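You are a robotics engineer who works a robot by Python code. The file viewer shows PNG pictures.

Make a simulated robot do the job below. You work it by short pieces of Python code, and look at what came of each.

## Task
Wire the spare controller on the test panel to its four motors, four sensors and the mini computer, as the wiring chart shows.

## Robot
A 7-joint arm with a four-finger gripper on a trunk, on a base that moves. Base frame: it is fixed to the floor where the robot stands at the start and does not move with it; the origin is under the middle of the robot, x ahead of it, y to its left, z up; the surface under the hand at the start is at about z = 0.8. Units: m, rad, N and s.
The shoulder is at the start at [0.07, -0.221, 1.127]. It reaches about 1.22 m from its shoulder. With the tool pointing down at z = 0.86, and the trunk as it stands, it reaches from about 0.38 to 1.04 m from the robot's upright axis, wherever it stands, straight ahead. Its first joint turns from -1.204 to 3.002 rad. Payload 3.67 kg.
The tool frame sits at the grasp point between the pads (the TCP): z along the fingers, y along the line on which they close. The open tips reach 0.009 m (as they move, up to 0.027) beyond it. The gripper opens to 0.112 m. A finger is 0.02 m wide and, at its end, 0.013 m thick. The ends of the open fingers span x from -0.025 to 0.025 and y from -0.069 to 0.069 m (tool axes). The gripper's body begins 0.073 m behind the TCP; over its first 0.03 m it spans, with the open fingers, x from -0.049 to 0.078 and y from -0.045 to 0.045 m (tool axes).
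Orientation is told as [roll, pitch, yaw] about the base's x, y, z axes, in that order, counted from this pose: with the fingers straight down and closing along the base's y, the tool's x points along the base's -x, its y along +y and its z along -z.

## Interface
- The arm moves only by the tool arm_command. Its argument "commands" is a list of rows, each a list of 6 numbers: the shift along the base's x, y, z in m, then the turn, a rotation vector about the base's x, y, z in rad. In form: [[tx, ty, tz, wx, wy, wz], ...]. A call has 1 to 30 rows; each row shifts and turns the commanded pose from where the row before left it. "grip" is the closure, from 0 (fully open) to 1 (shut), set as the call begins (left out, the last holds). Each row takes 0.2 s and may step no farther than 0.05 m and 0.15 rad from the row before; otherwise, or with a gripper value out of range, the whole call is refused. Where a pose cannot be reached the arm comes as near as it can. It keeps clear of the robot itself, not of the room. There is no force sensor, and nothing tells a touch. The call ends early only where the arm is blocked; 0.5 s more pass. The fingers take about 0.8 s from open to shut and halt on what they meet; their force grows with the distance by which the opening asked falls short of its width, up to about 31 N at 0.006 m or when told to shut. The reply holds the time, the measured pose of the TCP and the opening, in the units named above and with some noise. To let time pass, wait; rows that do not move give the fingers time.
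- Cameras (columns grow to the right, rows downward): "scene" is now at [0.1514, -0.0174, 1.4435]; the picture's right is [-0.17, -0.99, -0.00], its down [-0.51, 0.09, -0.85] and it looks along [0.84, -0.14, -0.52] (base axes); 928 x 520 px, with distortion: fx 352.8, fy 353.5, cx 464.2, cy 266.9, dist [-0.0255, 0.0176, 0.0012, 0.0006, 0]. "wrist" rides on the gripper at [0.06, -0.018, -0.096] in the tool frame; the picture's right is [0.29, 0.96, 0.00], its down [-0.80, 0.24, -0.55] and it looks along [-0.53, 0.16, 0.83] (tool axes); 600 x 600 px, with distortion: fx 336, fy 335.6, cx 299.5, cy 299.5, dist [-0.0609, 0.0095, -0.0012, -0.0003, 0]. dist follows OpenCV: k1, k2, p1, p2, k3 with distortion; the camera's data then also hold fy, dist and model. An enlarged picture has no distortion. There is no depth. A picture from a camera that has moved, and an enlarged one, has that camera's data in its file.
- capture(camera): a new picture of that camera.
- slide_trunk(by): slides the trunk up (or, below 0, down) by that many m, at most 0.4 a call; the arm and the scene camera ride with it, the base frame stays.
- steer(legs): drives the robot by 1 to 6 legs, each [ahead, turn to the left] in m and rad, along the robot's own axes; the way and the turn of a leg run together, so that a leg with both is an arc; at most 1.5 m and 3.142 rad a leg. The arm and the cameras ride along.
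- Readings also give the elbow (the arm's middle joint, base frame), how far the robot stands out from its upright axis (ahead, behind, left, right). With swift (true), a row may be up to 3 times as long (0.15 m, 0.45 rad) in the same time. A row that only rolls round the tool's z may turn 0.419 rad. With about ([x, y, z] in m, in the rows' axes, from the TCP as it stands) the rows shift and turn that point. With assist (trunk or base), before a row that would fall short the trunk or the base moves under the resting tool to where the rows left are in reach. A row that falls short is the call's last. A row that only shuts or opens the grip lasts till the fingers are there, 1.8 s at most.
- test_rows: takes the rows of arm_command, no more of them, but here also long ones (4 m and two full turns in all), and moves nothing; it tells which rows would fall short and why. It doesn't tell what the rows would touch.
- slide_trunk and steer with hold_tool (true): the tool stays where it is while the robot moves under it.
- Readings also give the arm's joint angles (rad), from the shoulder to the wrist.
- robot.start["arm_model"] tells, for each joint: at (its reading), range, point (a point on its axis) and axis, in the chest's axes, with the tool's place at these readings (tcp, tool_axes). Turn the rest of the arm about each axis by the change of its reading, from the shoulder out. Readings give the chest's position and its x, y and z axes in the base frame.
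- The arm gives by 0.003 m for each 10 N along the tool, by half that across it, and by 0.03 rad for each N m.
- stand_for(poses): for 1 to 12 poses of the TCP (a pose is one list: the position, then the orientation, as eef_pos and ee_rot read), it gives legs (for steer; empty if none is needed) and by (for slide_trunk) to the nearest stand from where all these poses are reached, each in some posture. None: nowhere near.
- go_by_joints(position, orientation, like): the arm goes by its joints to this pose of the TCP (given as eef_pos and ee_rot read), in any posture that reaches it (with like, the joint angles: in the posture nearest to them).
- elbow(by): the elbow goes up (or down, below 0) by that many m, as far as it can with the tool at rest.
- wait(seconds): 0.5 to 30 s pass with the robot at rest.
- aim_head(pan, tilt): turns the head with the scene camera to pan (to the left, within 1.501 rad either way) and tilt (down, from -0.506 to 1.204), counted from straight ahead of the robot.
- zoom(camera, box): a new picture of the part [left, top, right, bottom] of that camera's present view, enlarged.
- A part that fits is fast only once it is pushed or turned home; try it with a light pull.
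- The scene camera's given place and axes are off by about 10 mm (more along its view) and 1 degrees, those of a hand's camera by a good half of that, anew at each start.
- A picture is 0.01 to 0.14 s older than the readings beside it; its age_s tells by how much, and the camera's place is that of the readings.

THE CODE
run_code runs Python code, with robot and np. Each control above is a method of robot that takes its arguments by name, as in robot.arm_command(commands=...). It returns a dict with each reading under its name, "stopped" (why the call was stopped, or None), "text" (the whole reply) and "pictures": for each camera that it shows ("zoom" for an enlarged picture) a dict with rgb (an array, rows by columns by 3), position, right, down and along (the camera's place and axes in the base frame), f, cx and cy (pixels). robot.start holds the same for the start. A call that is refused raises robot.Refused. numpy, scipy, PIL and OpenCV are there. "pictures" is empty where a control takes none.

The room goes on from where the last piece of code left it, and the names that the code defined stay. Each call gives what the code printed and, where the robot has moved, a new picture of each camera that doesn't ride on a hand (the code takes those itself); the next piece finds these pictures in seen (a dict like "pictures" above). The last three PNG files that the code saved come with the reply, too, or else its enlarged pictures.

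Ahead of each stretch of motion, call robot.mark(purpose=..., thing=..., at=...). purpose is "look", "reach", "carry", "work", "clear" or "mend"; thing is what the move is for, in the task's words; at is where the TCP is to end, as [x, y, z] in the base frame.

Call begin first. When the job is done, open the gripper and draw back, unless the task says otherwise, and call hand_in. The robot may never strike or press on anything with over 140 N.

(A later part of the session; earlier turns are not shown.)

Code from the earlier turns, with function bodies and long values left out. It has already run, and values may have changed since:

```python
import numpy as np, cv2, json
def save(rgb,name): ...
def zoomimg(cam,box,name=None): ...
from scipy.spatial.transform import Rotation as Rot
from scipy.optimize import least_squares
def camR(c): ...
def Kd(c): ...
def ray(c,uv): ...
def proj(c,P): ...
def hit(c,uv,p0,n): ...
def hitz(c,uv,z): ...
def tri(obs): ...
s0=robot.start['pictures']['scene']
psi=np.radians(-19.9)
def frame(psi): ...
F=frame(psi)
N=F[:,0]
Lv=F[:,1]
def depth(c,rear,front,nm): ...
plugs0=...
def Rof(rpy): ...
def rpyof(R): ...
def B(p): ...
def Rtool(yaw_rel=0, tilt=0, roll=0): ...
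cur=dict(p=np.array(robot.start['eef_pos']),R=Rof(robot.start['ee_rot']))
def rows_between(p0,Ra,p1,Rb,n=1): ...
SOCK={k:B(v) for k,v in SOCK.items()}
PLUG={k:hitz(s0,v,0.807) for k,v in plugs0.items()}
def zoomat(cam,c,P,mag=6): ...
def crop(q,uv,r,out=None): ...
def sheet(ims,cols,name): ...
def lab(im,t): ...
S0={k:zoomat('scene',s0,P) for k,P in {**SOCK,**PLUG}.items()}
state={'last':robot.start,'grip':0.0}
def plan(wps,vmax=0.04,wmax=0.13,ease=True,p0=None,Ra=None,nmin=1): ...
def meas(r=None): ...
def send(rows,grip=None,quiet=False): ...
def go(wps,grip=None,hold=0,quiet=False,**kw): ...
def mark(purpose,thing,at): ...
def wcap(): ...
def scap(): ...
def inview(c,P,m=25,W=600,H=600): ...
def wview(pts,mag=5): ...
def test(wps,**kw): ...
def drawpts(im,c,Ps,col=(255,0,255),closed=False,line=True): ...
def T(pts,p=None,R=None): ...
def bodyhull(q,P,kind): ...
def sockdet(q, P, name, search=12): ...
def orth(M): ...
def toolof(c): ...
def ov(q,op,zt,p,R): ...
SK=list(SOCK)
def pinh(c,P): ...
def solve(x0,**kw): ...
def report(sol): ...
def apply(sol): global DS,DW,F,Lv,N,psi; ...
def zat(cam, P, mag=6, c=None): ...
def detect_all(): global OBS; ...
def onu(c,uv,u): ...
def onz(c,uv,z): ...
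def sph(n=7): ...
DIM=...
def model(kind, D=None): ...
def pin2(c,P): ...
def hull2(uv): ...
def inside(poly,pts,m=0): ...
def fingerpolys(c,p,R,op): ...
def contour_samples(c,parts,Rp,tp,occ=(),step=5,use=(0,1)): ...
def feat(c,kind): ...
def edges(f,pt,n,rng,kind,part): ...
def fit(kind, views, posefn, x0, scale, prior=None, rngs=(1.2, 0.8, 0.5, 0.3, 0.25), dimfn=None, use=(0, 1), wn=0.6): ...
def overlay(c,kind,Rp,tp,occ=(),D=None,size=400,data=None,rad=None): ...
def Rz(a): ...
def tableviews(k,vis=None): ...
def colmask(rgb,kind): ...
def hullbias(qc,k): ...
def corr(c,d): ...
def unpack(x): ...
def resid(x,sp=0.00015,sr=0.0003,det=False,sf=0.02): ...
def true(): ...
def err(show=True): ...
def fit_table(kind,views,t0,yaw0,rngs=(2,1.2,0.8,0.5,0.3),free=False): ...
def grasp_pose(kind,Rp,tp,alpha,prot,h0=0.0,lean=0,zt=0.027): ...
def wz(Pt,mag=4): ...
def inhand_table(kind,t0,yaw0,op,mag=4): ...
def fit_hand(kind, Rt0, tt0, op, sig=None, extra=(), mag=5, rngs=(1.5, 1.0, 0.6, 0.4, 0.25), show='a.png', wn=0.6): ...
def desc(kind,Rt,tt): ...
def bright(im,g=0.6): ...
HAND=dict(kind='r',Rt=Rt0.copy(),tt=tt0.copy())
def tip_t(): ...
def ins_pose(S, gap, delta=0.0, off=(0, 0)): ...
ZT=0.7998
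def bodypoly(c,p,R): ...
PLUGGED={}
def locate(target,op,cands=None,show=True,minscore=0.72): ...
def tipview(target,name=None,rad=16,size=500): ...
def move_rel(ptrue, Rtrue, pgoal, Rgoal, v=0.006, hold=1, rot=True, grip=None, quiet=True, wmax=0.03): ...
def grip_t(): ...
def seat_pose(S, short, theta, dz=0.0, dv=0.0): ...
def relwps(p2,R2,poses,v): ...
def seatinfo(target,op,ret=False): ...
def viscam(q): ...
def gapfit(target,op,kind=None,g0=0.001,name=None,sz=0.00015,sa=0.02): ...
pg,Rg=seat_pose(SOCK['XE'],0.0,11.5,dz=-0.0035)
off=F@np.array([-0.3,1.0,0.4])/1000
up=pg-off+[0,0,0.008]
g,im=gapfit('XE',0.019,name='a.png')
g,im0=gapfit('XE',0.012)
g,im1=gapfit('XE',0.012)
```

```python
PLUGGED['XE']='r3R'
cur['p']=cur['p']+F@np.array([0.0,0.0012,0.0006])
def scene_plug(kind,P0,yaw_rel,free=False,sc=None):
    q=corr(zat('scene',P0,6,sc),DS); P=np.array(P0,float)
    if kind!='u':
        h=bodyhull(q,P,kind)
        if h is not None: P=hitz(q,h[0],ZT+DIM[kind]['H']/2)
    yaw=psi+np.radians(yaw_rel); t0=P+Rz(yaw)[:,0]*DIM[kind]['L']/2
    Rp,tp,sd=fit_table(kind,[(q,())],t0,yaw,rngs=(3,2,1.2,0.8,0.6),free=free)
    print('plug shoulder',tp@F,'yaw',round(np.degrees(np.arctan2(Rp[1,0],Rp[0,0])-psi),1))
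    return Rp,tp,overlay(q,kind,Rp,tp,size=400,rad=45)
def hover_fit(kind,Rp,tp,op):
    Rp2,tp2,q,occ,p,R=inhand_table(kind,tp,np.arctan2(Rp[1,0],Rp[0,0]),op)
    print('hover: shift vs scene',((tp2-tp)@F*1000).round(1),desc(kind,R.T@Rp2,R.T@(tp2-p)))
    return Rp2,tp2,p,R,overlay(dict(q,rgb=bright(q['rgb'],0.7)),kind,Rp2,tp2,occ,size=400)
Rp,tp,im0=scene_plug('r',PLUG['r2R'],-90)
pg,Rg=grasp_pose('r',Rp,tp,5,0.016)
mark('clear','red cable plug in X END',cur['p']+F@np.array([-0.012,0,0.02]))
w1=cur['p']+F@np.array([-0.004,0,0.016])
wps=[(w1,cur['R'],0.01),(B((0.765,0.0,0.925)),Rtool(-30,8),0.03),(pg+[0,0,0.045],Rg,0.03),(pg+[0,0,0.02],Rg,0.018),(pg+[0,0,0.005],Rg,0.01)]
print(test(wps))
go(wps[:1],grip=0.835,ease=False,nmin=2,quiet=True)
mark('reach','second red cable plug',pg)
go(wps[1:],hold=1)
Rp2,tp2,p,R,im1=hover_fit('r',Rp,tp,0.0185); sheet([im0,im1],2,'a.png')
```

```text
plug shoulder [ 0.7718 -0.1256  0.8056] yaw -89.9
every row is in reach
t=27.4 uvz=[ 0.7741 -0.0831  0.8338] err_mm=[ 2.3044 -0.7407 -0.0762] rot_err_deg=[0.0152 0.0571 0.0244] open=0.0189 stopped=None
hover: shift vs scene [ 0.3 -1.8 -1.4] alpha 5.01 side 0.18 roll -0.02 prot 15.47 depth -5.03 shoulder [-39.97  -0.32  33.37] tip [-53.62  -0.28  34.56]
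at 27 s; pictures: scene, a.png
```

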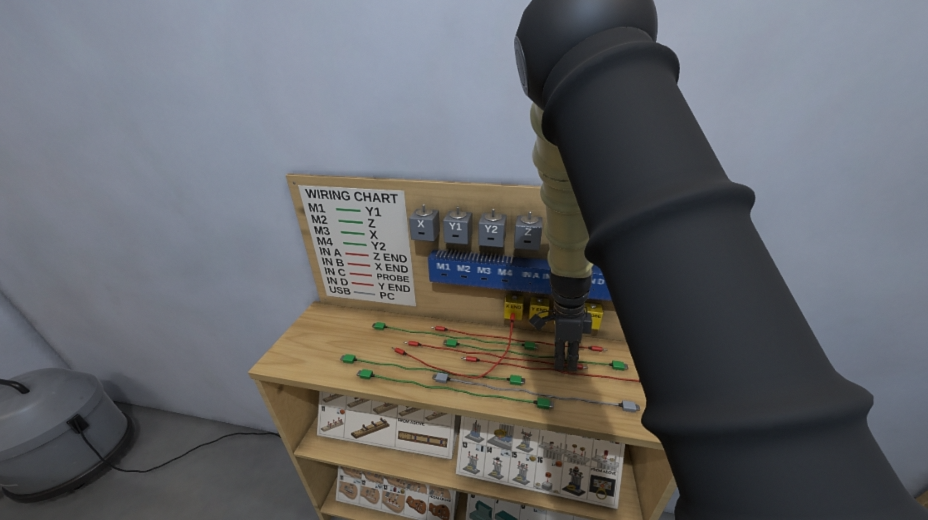

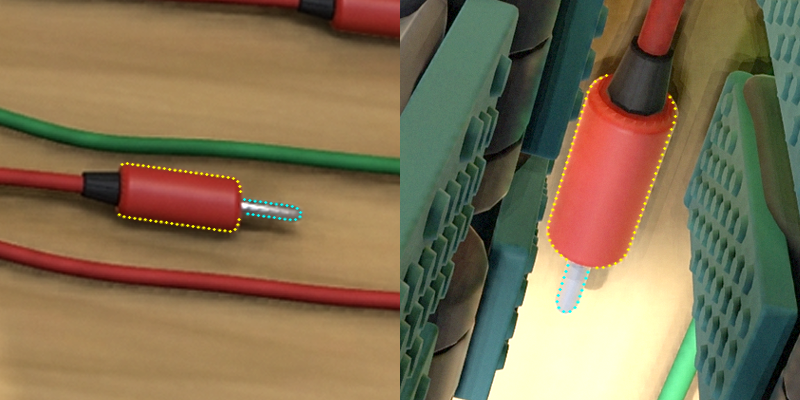

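```python
def descend(kind,Rp2,tp2,p,R,alpha,prot,narrow,press=0.002):
    pg,Rg=grasp_pose(kind,Rp2,tp2,alpha,prot)
    d=pg-p; d[2]=(pg[2]-press)-cur['p'][2]
    dR=Rot.from_matrix(Rg@R.T).as_rotvec(); Rn=Rg@R.T@cur['R'] if np.linalg.norm(dR)>0.015 else cur['R']
    go([(cur['p']+d,Rn,0.004)],grip=1-narrow/0.112,hold=1,ease=False,wmax=0.06)
descend('r',Rp2,tp2,p,R,5,0.016,0.0145)
Rp3,tp3,p,R,im1=hover_fit('r',Rp2,tp2,0.0145); err()
send([[0.]*6],grip=1.0); err()
def nominal_hand(kind,alpha,prot,h0=0.0):
    al=np.radians(alpha); Rt=np.array([[-np.cos(al),0,-np.sin(al)],[0,1,0],[np.sin(al),0,-np.cos(al)]])
    C=np.array([.025,0,.027]); Fc=np.array([-.025,0,.027])
    t=Fc+Rt[:,0]*prot; t=t+Rt[:,2]*((DIM[kind]['H']/2-h0)-(t-C)@Rt[:,2]); return Rt,t
Rt0,tt0=nominal_hand('r',5,0.016); print('nominal',desc('r',Rt0,tt0))
Rt,tt,x,sd,info=fit_hand('r',Rt0,tt0,0.012,sig=[.003,.0007,.0001,.001,.005,.02],mag=6); print(desc('r',Rt,tt),sd*1000)
q,occ,Rw,tw,p,R=info
sq=corr(zat('scene',tw,6),DS)
sheet([im1,overlay(dict(q,rgb=bright(q['rgb'],.7)),'r',Rw,tw,occ,size=400),overlay(sq,'r',Rw,tw,fingerpolys(sq,p,R,.0117),size=400)],3,'a.png')
```

```text
t=28.1 uvz=[ 0.7736 -0.0835  0.8304] err_mm=[ 2.2879 -1.6788  3.5238] rot_err_deg=[0.0722 0.1714 0.1291] open=0.0145 stopped=None
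hover: shift vs scene [-0.3  1.   1.4] alpha 4.90 side 0.06 roll -0.33 prot 16.11 depth -1.92 shoulder [-40.89  -0.15  30.29] tip [-54.54  -0.13  31.45]
true uvz [ 0.7719 -0.0832  0.8323] err mm [ 0.62 -1.32  5.45] deg [0.13 0.37 0.25]
t=29.0 uvz=[ 0.7747 -0.0809  0.8328] err_mm=[3.4195 0.9133 5.9238] rot_err_deg=[-0.615  -0.0023  0.3158] open=0.0001 stopped=None
true uvz [ 0.7735 -0.0815  0.8344] err mm [2.15 0.32 7.55] deg [-0.66  0.22  0.29]
nominal alpha 5.00 side 0.00 roll 0.00 prot 16.00 depth 1.49 shoulder [-41.07   0.    26.91] tip [-54.72   0.    28.1 ]
alpha 5.04 side 0.13 roll 0.00 prot 17.36 depth 1.50 shoulder [-42.43  -0.05  27.03] tip [-56.07  -0.02  28.23] [ 0.3914  0.1136  0.2489  2.5    11.5289  8.5743]
at 29 s; pictures: scene, a.png
```

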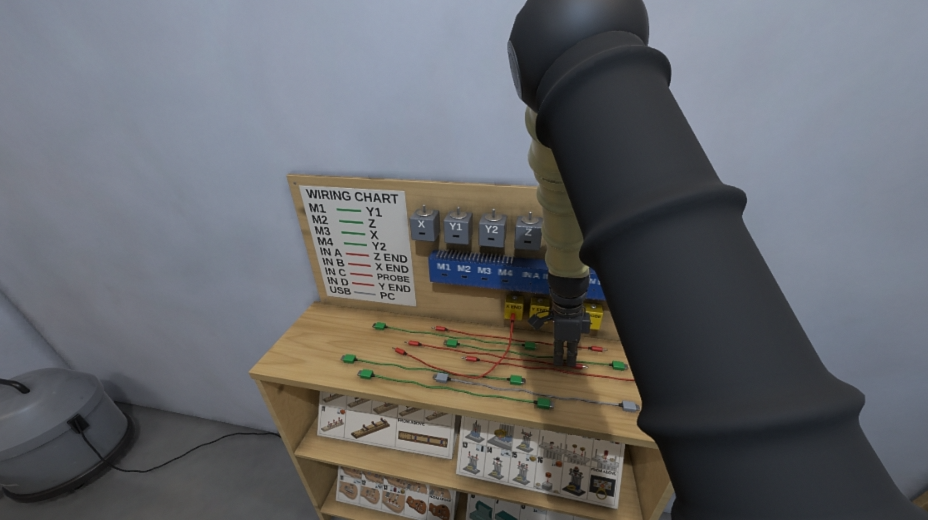

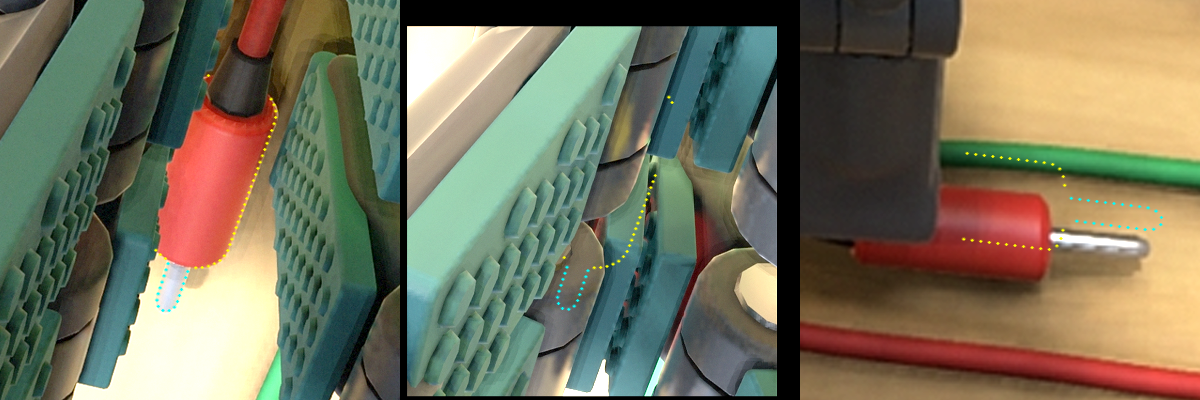

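```python
def topdown(qs,u0,u1,v0,v1,ppm=2.0,z=None):
    z=ZT+0.002 if z is None else z
    W,H=int((v1-v0)*1000*ppm),int((u1-u0)*1000*ppm)
    gv,gu=np.meshgrid(v1-np.arange(W)/1000/ppm,u1-np.arange(H)/1000/ppm)
    G=np.stack([gu,gv,np.full_like(gu,z)],-1).reshape(-1,3)@F.T; out=np.zeros((H,W,3),np.uint8)
    for q in qs:
        uv=pin2(q,G).reshape(H,W,2).astype(np.float32); h,w=q['rgb'].shape[:2]
        ok=(uv[...,0]>1)&(uv[...,0]<w-2)&(uv[...,1]>1)&(uv[...,1]<h-2)
        out[ok]=cv2.remap(q['rgb'],uv[...,0],uv[...,1],cv2.INTER_LINEAR)[ok]
    tp_=lambda P:np.c_[(v1-(np.atleast_2d(P)@F)[:,1])*1000*ppm,(u1-(np.atleast_2d(P)@F)[:,0])*1000*ppm]
    return out,tp_
def drawfoot(im,tp_,p,R,op,col=(255,0,255)):
    for s in(-1,1):
        for x0,x1 in((-.025,-.005),(.005,.025)):
            u=tp_(T([[x0,s*op/2,.027],[x1,s*op/2,.027],[x1,s*(op/2+.013),.027],[x0,s*(op/2+.013),.027]],p,R))
            cv2.polylines(im,[np.round(u*16).astype(np.int32)],True,col,1,cv2.LINE_AA,4)
im,tp_=topdown([corr(S0['r2R'],DS)],0.72,0.82,-0.16,-0.02,6)
drawfoot(im,tp_,B((0.7719,-0.0832,0.8323)),Rg,0.0145); save(im,'a.png')
c=wcap(); save(bright(zoomimg('wrist',[200,130,420,350])['rgb']),'b.png'); save(bright(zat('scene',cur['p']+[0,0,-0.025],6)['rgb']),'c.png')
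```

```text
at 29 s; pictures: a.png, b.png, c.png
```

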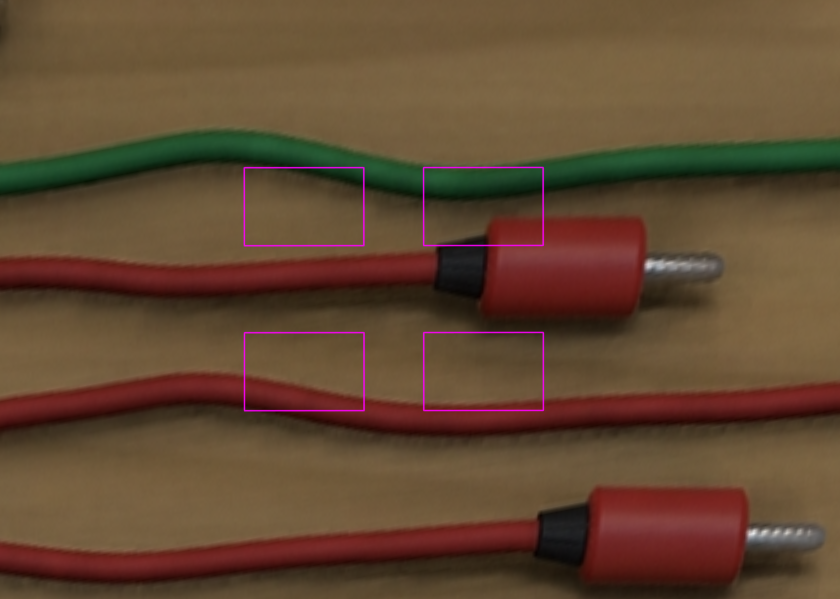

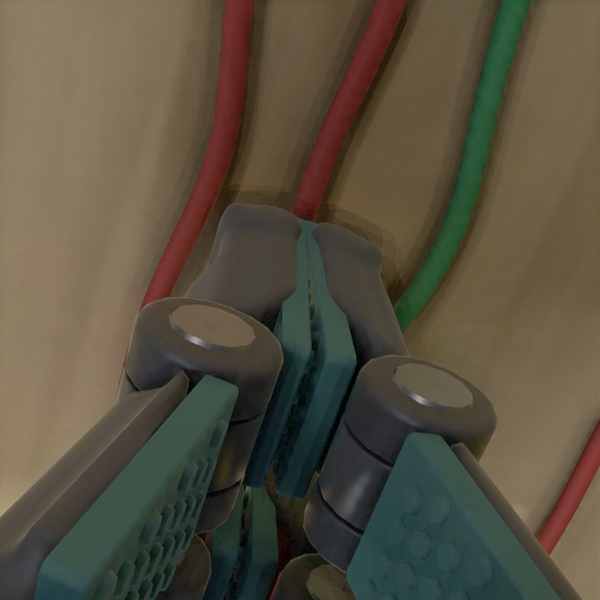

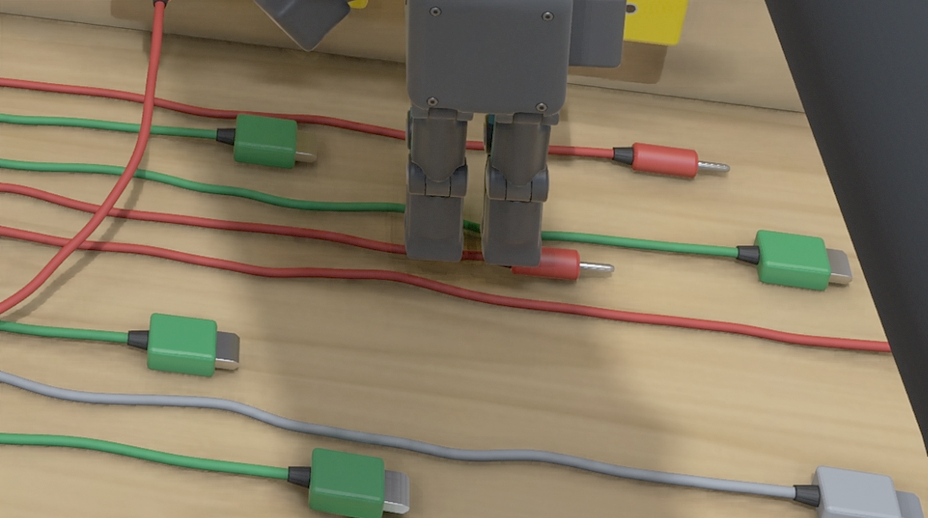

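```python
Ct=np.array([.025,0,.027])
def tilt_about_corner(p,R,dtheta):
    Rn=R@Rot.from_rotvec([0,-np.radians(dtheta),0]).as_matrix()
    if Rn[2,0]>R[2,0]: pass
    return p+R@Ct-Rn@Ct,Rn
pgc,Rgc=cur['p'].copy(),cur['R'].copy()
pt_,Rt_=tilt_about_corner(pgc+F@np.array([0.0005,0,0.0003]),Rgc,-10)
print(np.degrees(rpyof(Rgc)),np.degrees(rpyof(Rt_)))
if rpyof(Rt_)[1]>rpyof(Rgc)[1]: pt_,Rt_=tilt_about_corner(pgc+F@np.array([0.0005,0,0.0003]),Rgc,10)
print(np.degrees(rpyof(Rt_)))
mark('mend','second red cable plug',pgc)
go([(pt_,Rt_,0.01)],grip=1-0.0065/0.112,hold=1,wmax=0.07,ease=False)
p,R=true(); print('corner',(p+R@Ct)@F)
save(bright(zoomimg('wrist',[200,130,420,350])['rgb']),'a.png')
```

```text
[   0.       -5.     -111.3551] [   0.        5.     -111.3551]
[   0.      -15.     -111.3551]
t=29.9 uvz=[ 0.7744 -0.0751  0.8338] err_mm=[2.5927 1.2992 3.1495] rot_err_deg=[0.2164 0.3331 0.2275] open=0.006 stopped=None
corner [ 0.7721 -0.0593  0.8008]
at 30 s; pictures: scene, a.png
```

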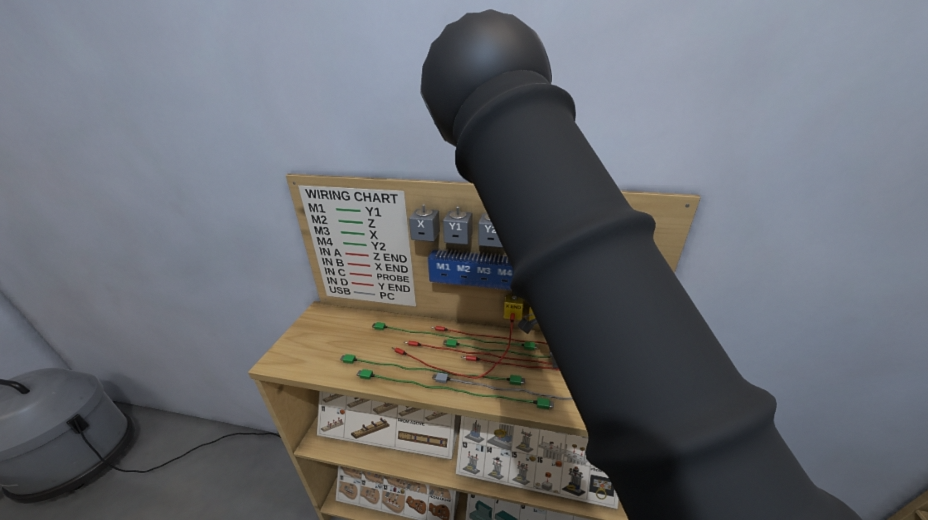

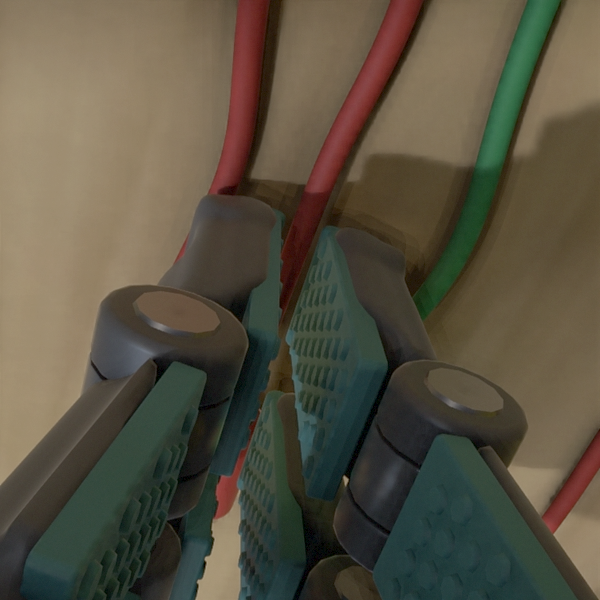

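```python
send([[0.]*6]*2,grip=1-0.026/0.112)
save(bright(zoomimg('wrist',[180,130,420,370])['rgb']),'b.png')
pn,Rn=tilt_about_corner(cur['p'],cur['R'],-10); print(np.degrees(rpyof(Rn)))
go([(pn,Rn,0.01)],grip=1-0.015/0.112,hold=1,wmax=0.07,ease=False)
p,R=true(); print('corner',(p+R@Ct)@F)
Rp3,tp3,p,R,im1=hover_fit('r',Rp2,tp2,0.015); save(im1,'a.png'); print(state['last']['elbow'],state['last']['joint angles'])
```

```text
t=30.8 uvz=[ 0.7732 -0.0764  0.8353] err_mm=[1.3588 0.0633 4.6495] rot_err_deg=[0.2164 0.3883 0.1555] open=0.0266 stopped=None
[  -0.       -5.     -111.3551]
t=31.8 uvz=[ 0.7748 -0.0827  0.832 ] err_mm=[ 2.9817 -0.8884  4.8238] rot_err_deg=[0.1291 0.3428 0.1144] open=0.0152 stopped=None
corner [ 0.7722 -0.0603  0.8026]
hover: shift vs scene [-0.5  1.1  1.3] alpha 4.91 side 0.63 roll -0.44 prot 16.15 depth -1.34 shoulder [-40.98  -1.03  29.73] tip [-54.63  -0.88  30.9 ]
[0.4746, -0.1929, 1.4512] [2.314, -0.073, -0.302, 1.894, 0.393, -0.51, 1.431]
at 32 s; pictures: scene, b.png, a.png
```

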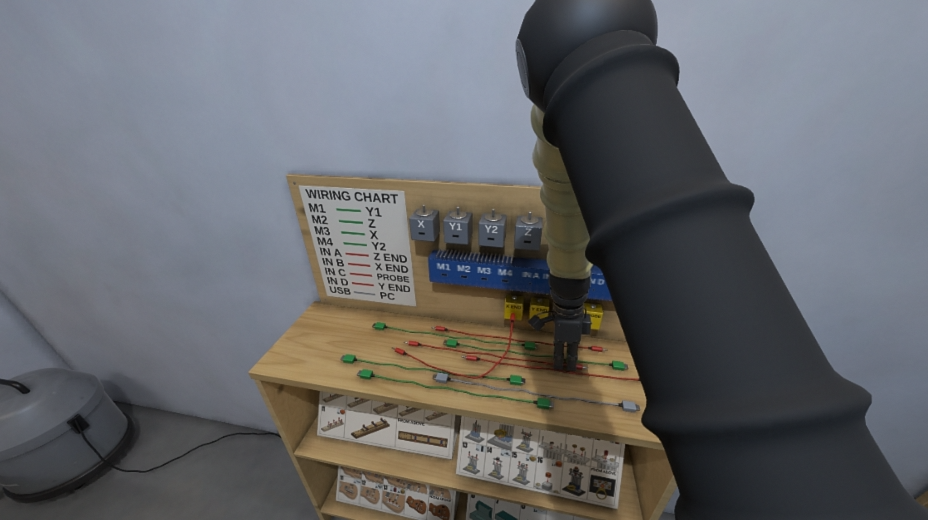

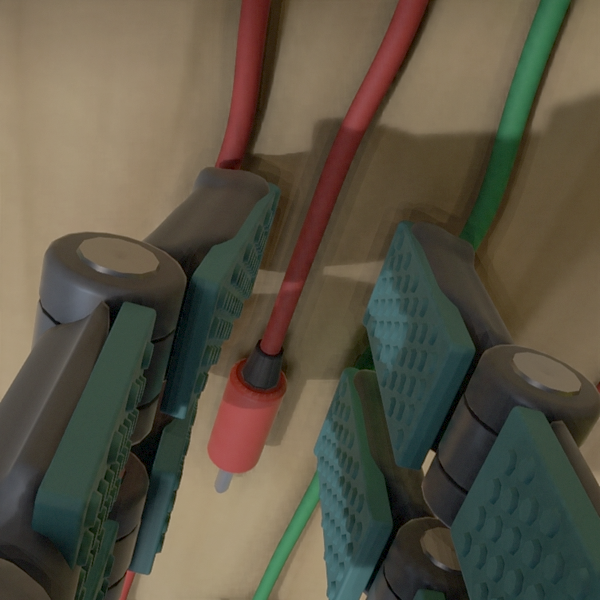

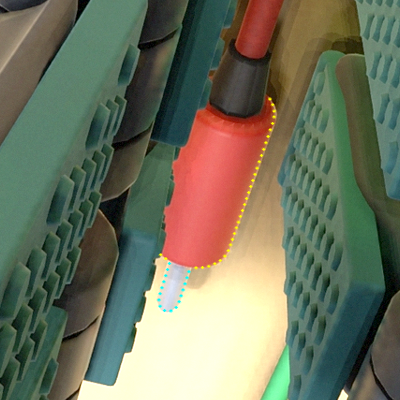

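```python
def table_from(k,yaw_rel):
    kind=k[0]; yaw=psi+np.radians(yaw_rel); q=corr(S0[k],DS); P=PLUG[k] if kind!='u' else hitz(corr(s0,DS),plugs0[k],0.805)
    Rp,tp,sd=fit_table(kind,[(q,())],P+Rz(yaw)[:,0]*DIM[kind]['L']/2,yaw)
    print(k,tp@F,round(np.degrees(np.arctan2(Rp[1,0],Rp[0,0])-psi),1)); return Rp,tp
Rp,tp=table_from('r1R',-90)
pg,Rg=grasp_pose('r',Rp,tp,5.5,0.016)
mark('reach','red cable plug',pg)
go([(cur['p']+[0,0,0.022],cur['R'],0.012),(pg+[0,0,0.025],Rg,0.04),(pg+[0,0,0.005],Rg,0.01)],grip=0.83,hold=1)
Rp2,tp2,p,R,im1=hover_fit('r',Rp,tp,0.019); save(im1,'a.png'); save(bright(wcap()['rgb']),'w.png')
```

```text
r1R [ 0.754  -0.2829  0.8056] -88.8
t=34.2 uvz=[ 0.7536 -0.2402  0.8364] err_mm=[ 0.6185 -0.771   2.3282] rot_err_deg=[-0.003   0.114   0.0959] open=0.0189 stopped=None
hover: shift vs scene [ 1.  -1.5 -0.5] alpha 5.46 side -0.40 roll -0.13 prot 15.79 depth -6.15 shoulder [-40.14   1.19  34.62] tip [-53.78   1.09  35.93]
at 34 s; pictures: scene, a.png, w.png
```

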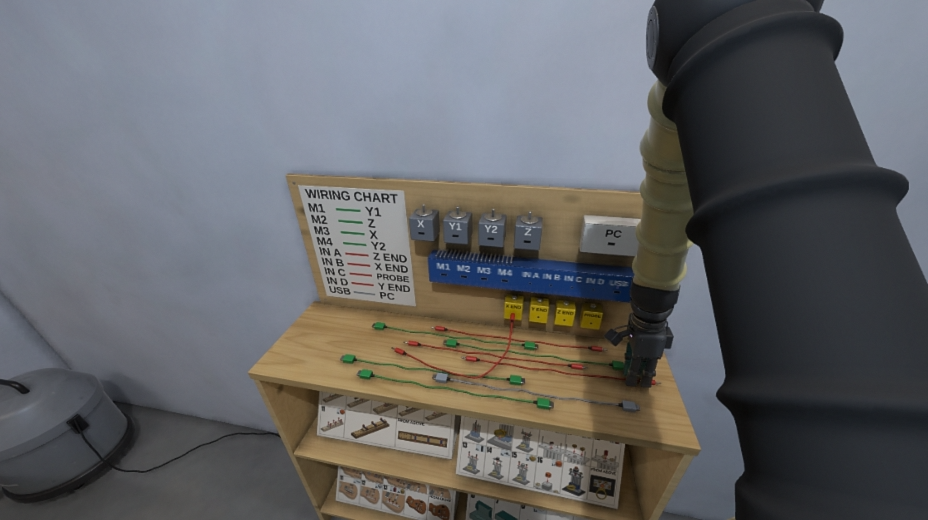

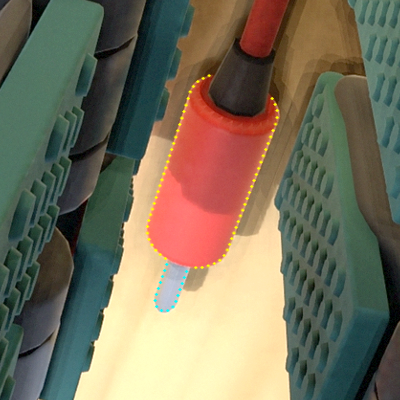

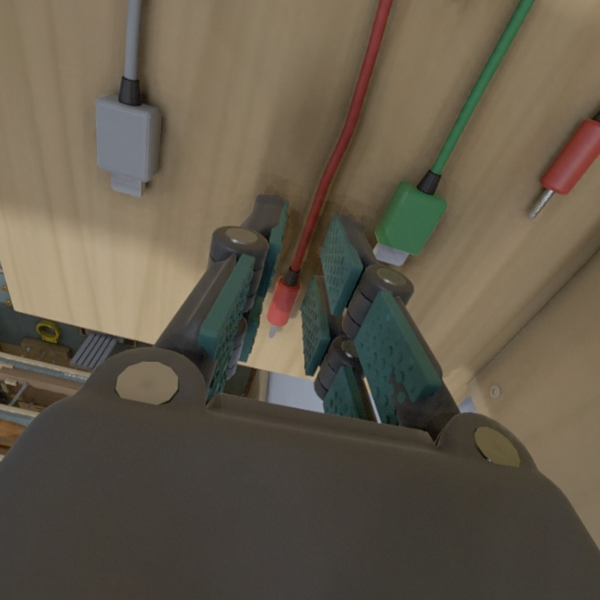

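```python
descend('r',Rp2,tp2,p,R,5.5,0.016,0.019,press=0.003)
Rp3,tp3,p,R,im1=hover_fit('r',Rp2,tp2,0.019); err(); print('corner',(p+R@Ct)@F)
# size-based pose, free of the table's height
Rt,tt,x,sd,info=fit_hand('r',R.T@Rp3,R.T@(tp3-p),0.019,sig=[.005,.003,.005,.001,.004,.05],mag=6); print('free',desc('r',Rt,tt),sd*1000)
save(im1,'a.png')
```

```text
t=35.1 uvz=[ 0.7566 -0.2407  0.8293] err_mm=[ 2.1713 -1.4467  3.2282] rot_err_deg=[0.0543 0.1153 0.096 ] open=0.0189 stopped=None
hover: shift vs scene [-0.2  0.7  0.4] alpha 5.46 side -0.20 roll -0.08 prot 15.58 depth 0.49 shoulder [-40.55  -1.08  27.99] tip [-54.19  -1.12  29.3 ]
true uvz [ 0.7549 -0.2407  0.8296] err mm [ 0.42 -1.46  3.52] deg [0.07 0.09 0.1 ]
corner [ 0.7543 -0.2184  0.8003]
free alpha 5.65 side -0.21 roll -0.08 prot 15.16 depth 1.05 shoulder [-40.18  -1.14  27.45] tip [-53.82  -1.19  28.8 ] [ 0.4544  0.0755  0.4625  2.4999 10.1993  3.6167]
at 35 s; pictures: scene, a.png
```

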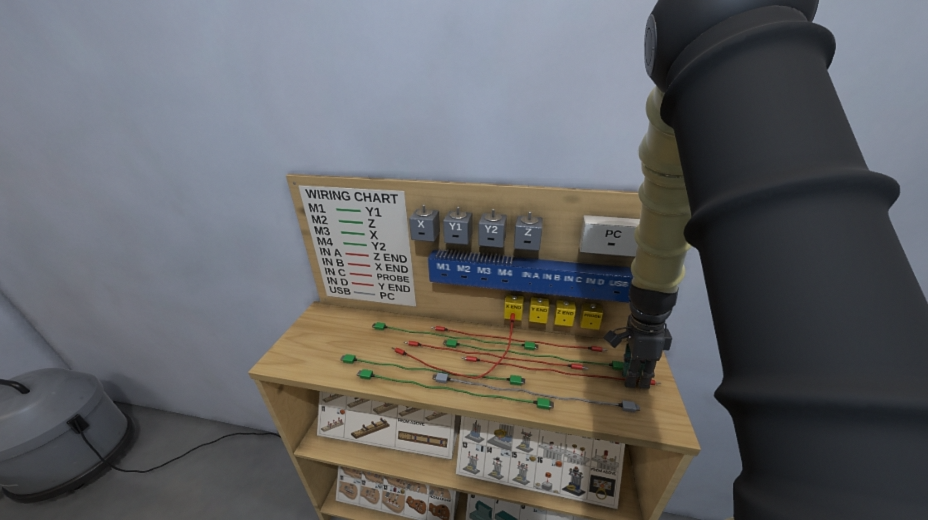

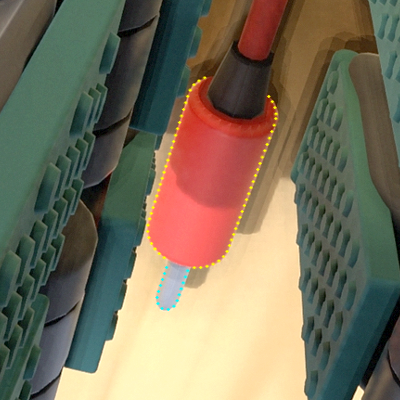

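```python
def shut(kind,Rt0,tt0,name=None):
    r=send([[0.]*6],grip=1.0); op=r['opening']; W=DIM[kind]['W']
    if abs(op-W)>0.0022: raise RuntimeError(f'opening {op}')
    al=np.arctan2(Rt0[2,0],-Rt0[0,0]); Rt0=np.array([[-np.cos(al),0,-np.sin(al)],[0,1,0],[np.sin(al),0,-np.cos(al)]]); tt0=np.array([tt0[0],0,tt0[2]])
    Rt,tt,x,sd,info=fit_hand(kind,Rt0,tt0,W,sig=[.003,.0004,.00015,.001 if kind=='r' else .015,.006,.01],mag=6)
    HAND.update(kind=kind,Rt=Rt,tt=tt,op=W); print('held:',desc(kind,Rt,tt))
    q,occ,Rw,tw,p,R=info; return overlay(dict(q,rgb=bright(q['rgb'],.7)),kind,Rw,tw,occ,size=400)
def recheck(sig=None,wn=0.4):
    kind=HAND['kind']
    Rt,tt,x,sd,info=fit_hand(kind,HAND['Rt'],HAND['tt'],HAND['op'],sig=sig or [.0006,.0003,.0003,.001 if kind=='r' else .015,.03,.015],mag=6,wn=wn)
    print('recheck: tip moved',((tt+Rt[:,0]*DIM[kind]['l']-tip_t())*1000).round(2),desc(kind,Rt,tt)); return Rt,tt
im0=shut('r',Rt,tt+Rt[:,2]*-0.0001)
pp,Rr=ins_pose(SOCK['YE'],0.008,2.0)
wps=[(cur['p']+[0,0,0.028],cur['R'],0.015),(B((0.74,-0.13,0.90)),Rtool(-50,7),0.035),(pp-N*0.03,Rr,0.03),(pp,Rr,0.012)]
print(test(wps))
mark('carry','red cable plug to Y END',pp)
go(wps,hold=1)
Rt,tt=recheck()
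p2,R2=locate('YE',0.012); sheet([cv2.resize(im0,(500,500)),tipview('YE')],2,'a.png'); save(bright(state['loc']['c']['rgb']),'w.png')
```

```text
t=35.9 uvz=[ 0.7569 -0.2392  0.828 ] err_mm=[2.4414 0.0556 1.9282] rot_err_deg=[-0.1162  0.0544  0.1014] open=0.0118 stopped=None
held: alpha 5.58 side 0.36 roll 0.00 prot 16.65 depth 0.91 shoulder [-41.66  -0.31  27.72] tip [-55.3   -0.22  29.05]
every row is in reach
t=40.1 uvz=[ 0.787  -0.0149  0.8978] err_mm=[ 0.9403 -2.1999  0.4947] rot_err_deg=[-0.1826  0.0748 -0.0209] open=0.0118 stopped=None
recheck: tip moved [ 0.04 -0.19  0.19] alpha 5.95 side 0.05 roll 0.00 prot 16.63 depth 0.90 shoulder [-41.63  -0.43  27.82] tip [-55.26  -0.42  29.24]
locate YE: used ['YE', 'PR'] shift [-0.57 -0.37  0.58] | tip rel [-8.86 -0.82  0.23] up/left/roll [ 1.94  0.01 -0.1 ] | vs cmd [-0.84 -0.79  0.29]
at 40 s; pictures: scene, a.png, w.png
```

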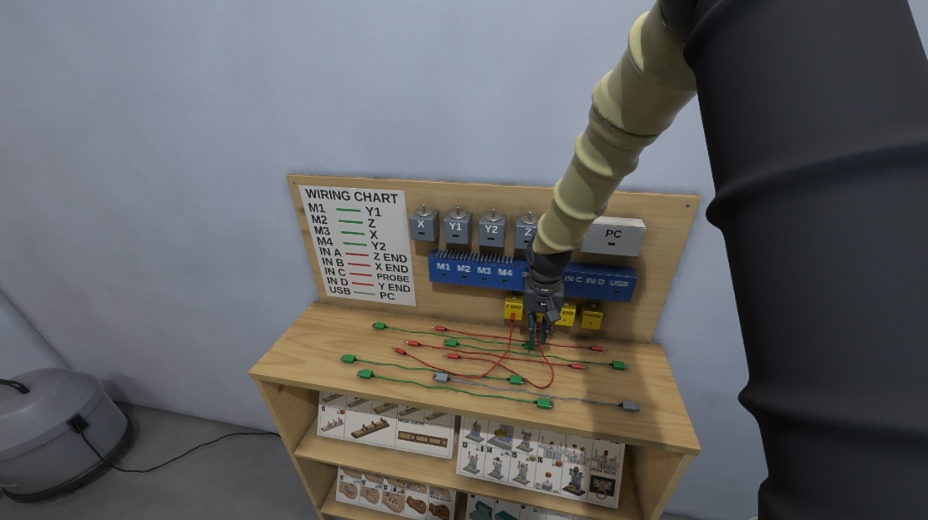

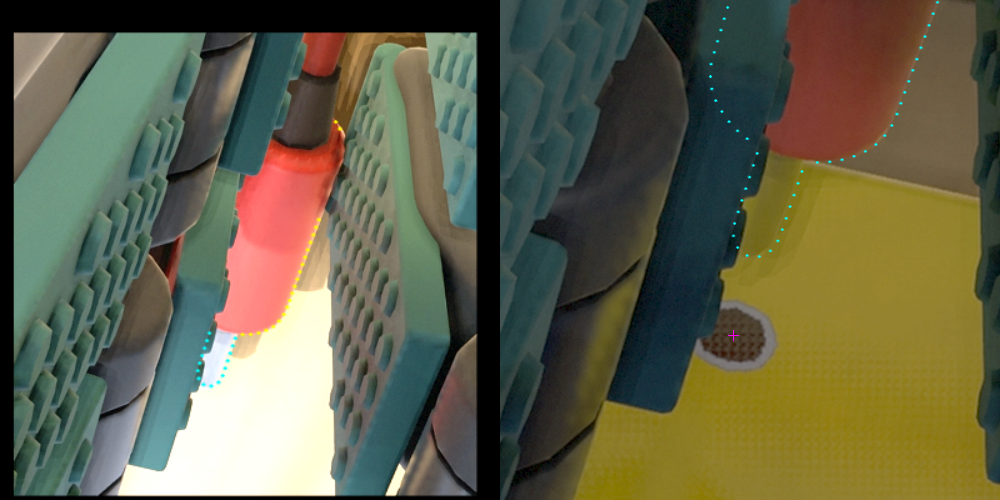

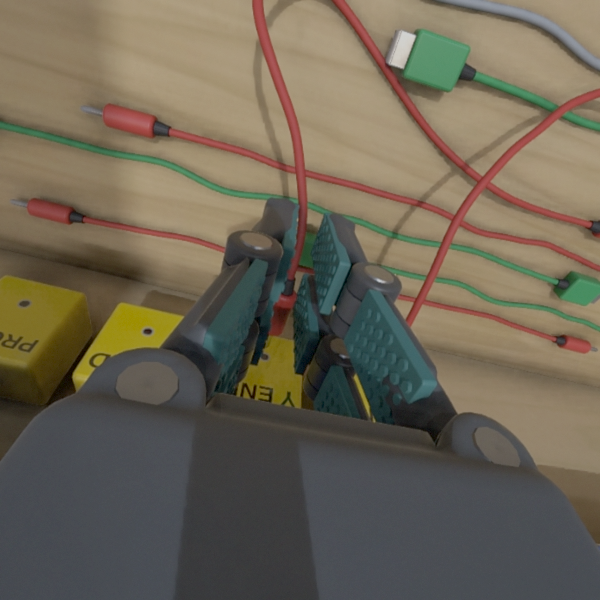

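```python
HAND.update(Rt=Rt,tt=tt)
def locate(target,op,cands=None,show=True,minscore=0.8,usetarget=True):
    c=wcap(); p,R=toolof(c); cc=corr(c,DW); obs=[]; ims=[]
    for k in (cands or SK):
        if k in PLUGGED or not inview(cc,SOCK[k],8) or (k==target and not usetarget): continue
        uv=proj(cc,SOCK[k])
        if k!=target and (np.linalg.norm(SOCK[k]-SOCK[target])>0.22 or uv[1]>400+0.14*max(uv[0]-205,0)): continue
        q=corr(zat('wrist',SOCK[k],6,c),DW); uv,s_,I,bb=sockdet(q,SOCK[k],k,3.0)
        ok=s_>(0.55 if k==target else minscore)
        rad=50 if k in('A','B','C','D','XE','YE','ZE','PR') else 130
        im=bright(crop(q,uv,rad,200)).copy(); cv2.drawMarker(im,(100,100),(0,255,0) if ok else (255,0,0),0,12); ims.append(lab(im,f'{k} {s_:.2f}'))
        if ok: obs.append((k,q,uv,0.08 if s_>0.85 else 0.25))
    def res(x):
        out=[]
        for k,q,uv,sg in obs:
            o=dict(q); Rr=Rot.from_rotvec(x[3:]).as_matrix(); o['position']=q['position']+x[:3]; o['right'],o['down'],o['along']=(Rr@camR(q)).T
            pp,z=pinh(o,SOCK[k]); out+=list((pp-uv)*z/q['f']*1000/sg)
        return np.r_[out,x[:3]/0.001,x[3:]/0.0012]
    s=least_squares(res,np.zeros(6),x_scale=0.001,loss='soft_l1'); x=s.x
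    Rr=Rot.from_rotvec(x[3:]).as_matrix(); cpos=cc['position']
    p2=cpos+x[:3]+Rr@(p-cpos); R2=Rr@R
    tip=p2+R2@tip_t(); rel=(tip-SOCK[target])@F*1000
    Rpw=F.T@R2@HAND['Rt']
    ang=(np.degrees(np.arcsin(Rpw[2,0])),np.degrees(np.arcsin(Rpw[1,0])),np.degrees(np.arcsin(Rpw[2,1])))
    if show: print(f'locate {target}: used',[o[0] for o in obs],'shift',((p2-p)@F*1000).round(2),'| tip rel',rel.round(2),'up/left/roll',np.round(ang,2),'| vs cmd',((p2-cur['p'])@F*1000).round(2))
    state['loc']=dict(p=p2,R=R2,c=c,pc=p,Rc=R,ims=ims,rel=rel,used=[o[0] for o in obs])
    return p2,R2
def start_in(target,depth=0.003,dz=0.0):
    L=state['loc']; p2,R2=L['p'],L['R']; S=SOCK[target]; d0=cur['p']-p2
    tgt=lambda gap:S+F@np.array([-gap,0,dz])-R2@tip_t()+d0
    go([(tgt(0.0025),cur['R'],0.004),(tgt(-depth),cur['R'],0.003)],hold=1,ease=False,quiet=True)
    p2,R2=locate(target,HAND['op'],usetarget=False); return tipview(target)
p2,R2=locate('YE',0.012)
mark('work','red cable plug into Y END',ins_pose(SOCK['YE'],-0.0137,4.0)[0])
save(start_in('YE'),'a.png')
```

```text
locate YE: used ['YE', 'ZE', 'PR'] shift [-0.59 -0.32  0.66] | tip rel [-8.89 -0.97  0.12] up/left/roll [ 1.58 -0.3  -0.08] | vs cmd [-0.86 -0.74  0.37]
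locate YE: used ['ZE', 'PR'] shift [-1.54 -0.34 -0.38] | tip rel [2.88 0.26 0.65] up/left/roll [ 1.57 -0.25 -0.12] | vs cmd [-0.98 -0.52  1.03]
at 41 s; pictures: scene, a.png
```

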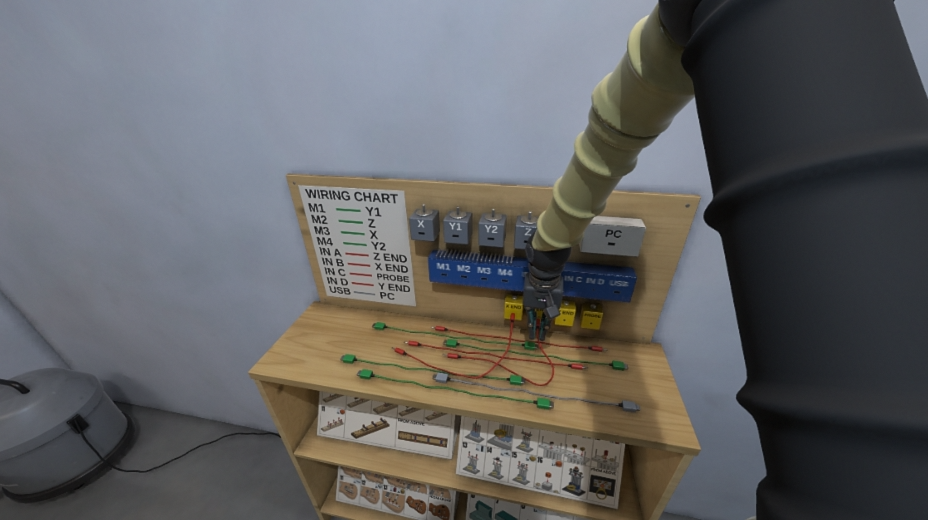

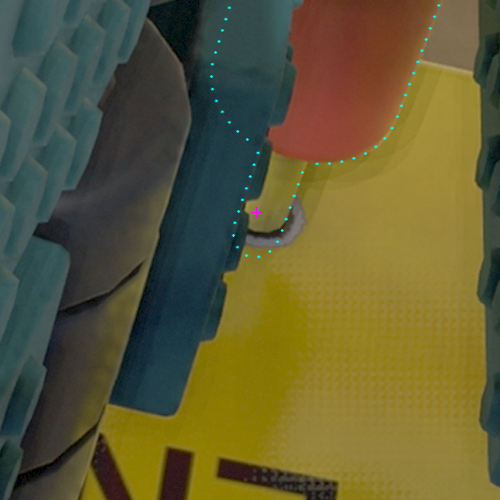

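```python
def push_home(target,theta,over=0.0035,dz=-0.0006):
    L=state['loc']; S=SOCK[target]; th0=-np.degrees(rpyof(L['R'])[1]); l=DIM[HAND['kind']]['l']
    poses=[seat_pose(S,0.5*l,th0+0.4*(theta-th0),dz*0.5),seat_pose(S,0.15*l,theta,dz),seat_pose(S,-over,theta,dz)]
    go(relwps(L['p'],L['R'],poses,0.0028),hold=2,ease=False)
    locate(target,HAND['op'],usetarget=False); return gapfit(target,HAND['op'])
g,im=push_home('YE',10.0); sheet([im,tipview('YE')],2,'a.png')
```

```text
t=42.7 uvz=[ 0.8081 -0.0129  0.8965] err_mm=[-3.1472 -0.6289  0.6476] rot_err_deg=[-0.3002  0.5533 -0.1588] open=0.0118 stopped=None
locate YE: used ['ZE', 'PR'] shift [-1.25  0.06 -0.13] | tip rel [13.38 -0.1   1.17] up/left/roll [ 3.61 -0.07 -0.09] | vs cmd [-4.56 -0.49  0.78]
gap YE: 0.27 mm  v,z [0.03 0.  ] rot [-0.  -2.7  0. ] sd 0.31 | hand: alpha 6.85 side 0.14 roll -0.10 prot 16.62 depth 0.86 shoulder [-41.61  -0.31  28.13] tip [-55.21  -0.28  29.76]
at 43 s; pictures: scene, a.png
```

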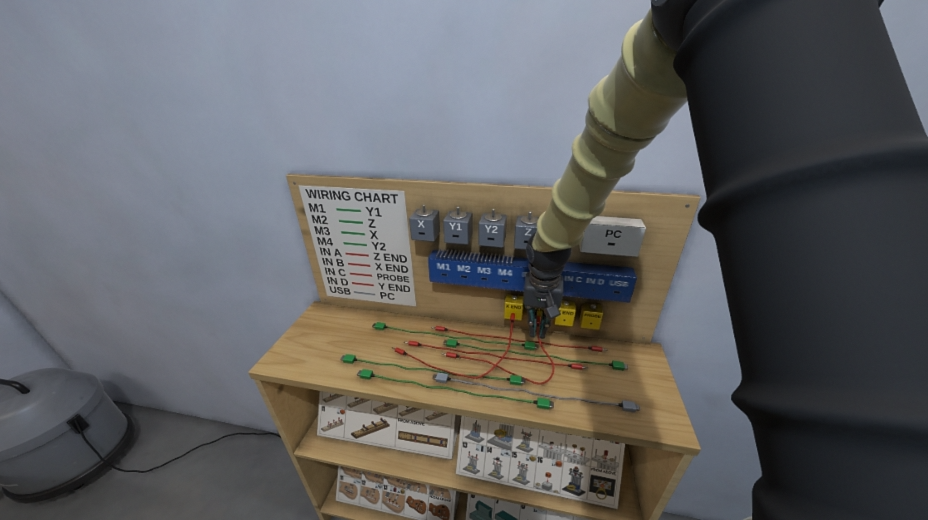

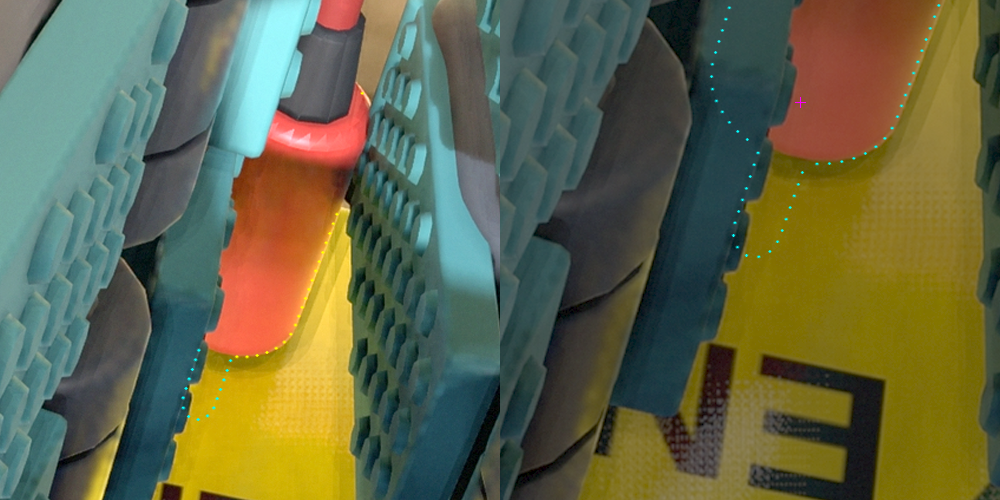

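```python
def pull(target,amount=0.003):
    L=state['loc']; defl=(L['p']-cur['p'])@N
    mark('work',f'plug in {target}, light pull',L['p'])
    go([(cur['p']+N*(defl-amount),cur['R'],0.003)],hold=2,ease=False)
    locate(target,HAND['op'],usetarget=False); return gapfit(target,HAND['op'])
g,im=pull('YE',0.0033); sheet([im,tipview('YE')],2,'a.png')
sc=scap(); q=corr(zoomimg('scene',[440,300,680,420]),DS); save(q['rgb'],'b.png')
```

```text
t=43.8 uvz=[ 0.8079 -0.0129  0.8966] err_mm=[ 4.4928 -0.6089  0.7476] rot_err_deg=[-0.1322 -0.0773 -0.2449] open=0.0118 stopped=None
locate YE: used ['ZE', 'PR'] shift [-0.88 -2.16 -0.38] | tip rel [13.47 -0.18  2.04] up/left/roll [ 4.31 -0.16  0.04] | vs cmd [ 3.16 -0.52  0.92]
gap YE: -0.10 mm  v,z [0.04 0.01] rot [-0.  -2.4 -0.1] sd 0.31 | hand: alpha 7.82 side 0.15 roll 0.04 prot 16.84 depth 0.43 shoulder [-41.74  -0.26  28.86] tip [-55.32  -0.22  30.72]
at 44 s; pictures: scene, a.png, b.png
```

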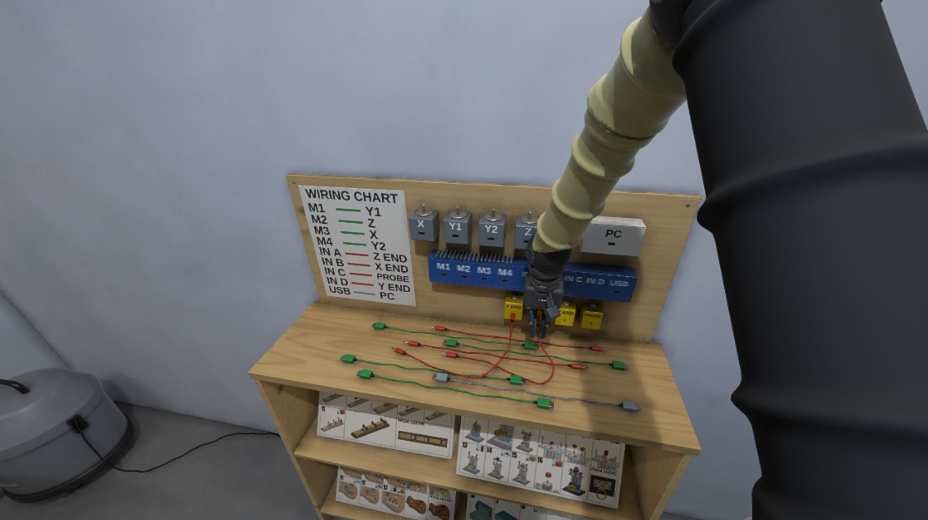

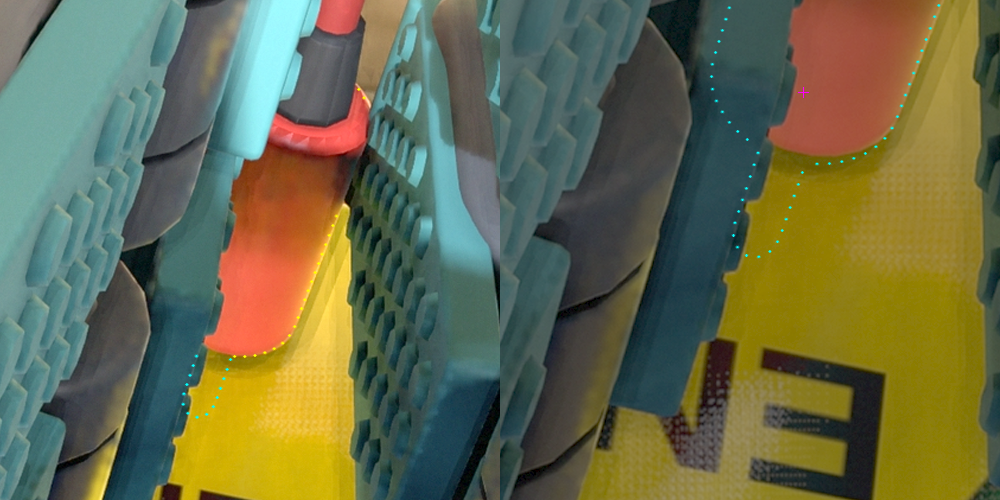

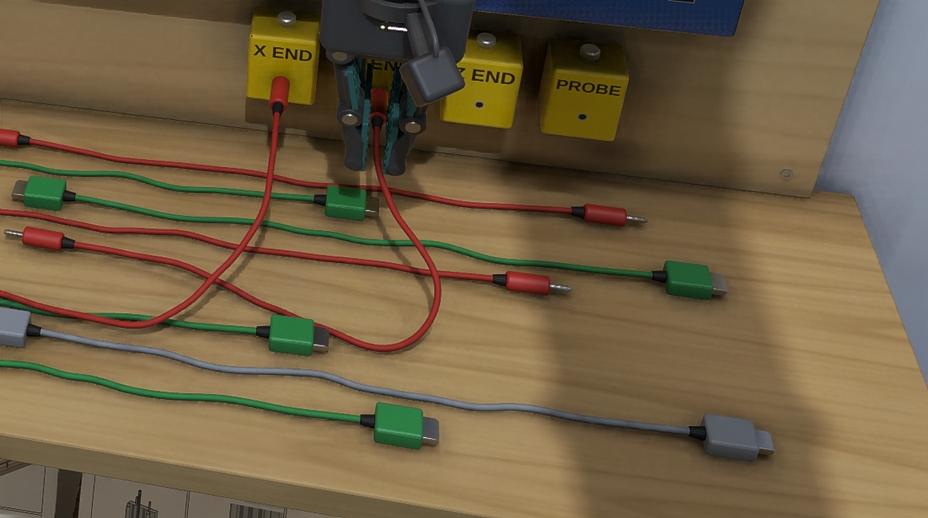

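```python
PLUGGED['YE']='r1R'
def release(thing,opening=0.019,up=0.016):
    w1=cur['p']+F@np.array([-0.003,0,up]); mark('clear',thing,w1)
    return (w1,cur['R'],0.009)
Rp,tp,im0=scene_plug('r',PLUG['r2R'],-90)
pg,Rg=grasp_pose('r',Rp,tp,5.5,0.016); pg=pg-N*0.001
w1=release('red cable plug in Y END')
wps=[w1,(B((0.775,-0.05,0.925)),Rtool(-35,7),0.03),(pg+[0,0,0.065]-Lv*0.008,Rg,0.03),(pg+[0,0,0.02],Rg,0.02),(pg+[0,0,0.0045],Rg,0.01)]
print(test(wps))
def leave_and_reach(wps,thing,at,opening,hold=1):
    rows=plan(wps)
    send([[0.]*6],grip=1-opening/0.112,quiet=True)
    mark('reach',thing,at)
    return send(rows+[[0.]*6]*hold)
leave_and_reach(wps,'second red cable plug',pg,0.0175)
Rp2,tp2,p,R,im1=hover_fit('r',Rp,tp,0.0175); sheet([im0,im1],2,'a.png'); save(bright(wcap()['rgb']),'w.png')
```

```text
plug shoulder [ 0.7714 -0.1253  0.8056] yaw -89.4
every row is in reach
t=49.1 uvz=[ 0.7716 -0.0816  0.8356] err_mm=[1.56   0.2338 2.0282] rot_err_deg=[0.1715 0.0019 0.1592] open=0.0178 stopped=None
hover: shift vs scene [ 0.1 -1.5 -1. ] alpha 5.40 side -0.04 roll 0.04 prot 17.51 depth -6.35 shoulder [-41.84   0.91  34.97] tip [-55.48   0.9   36.26]
at 49 s; pictures: scene, a.png, w.png
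```

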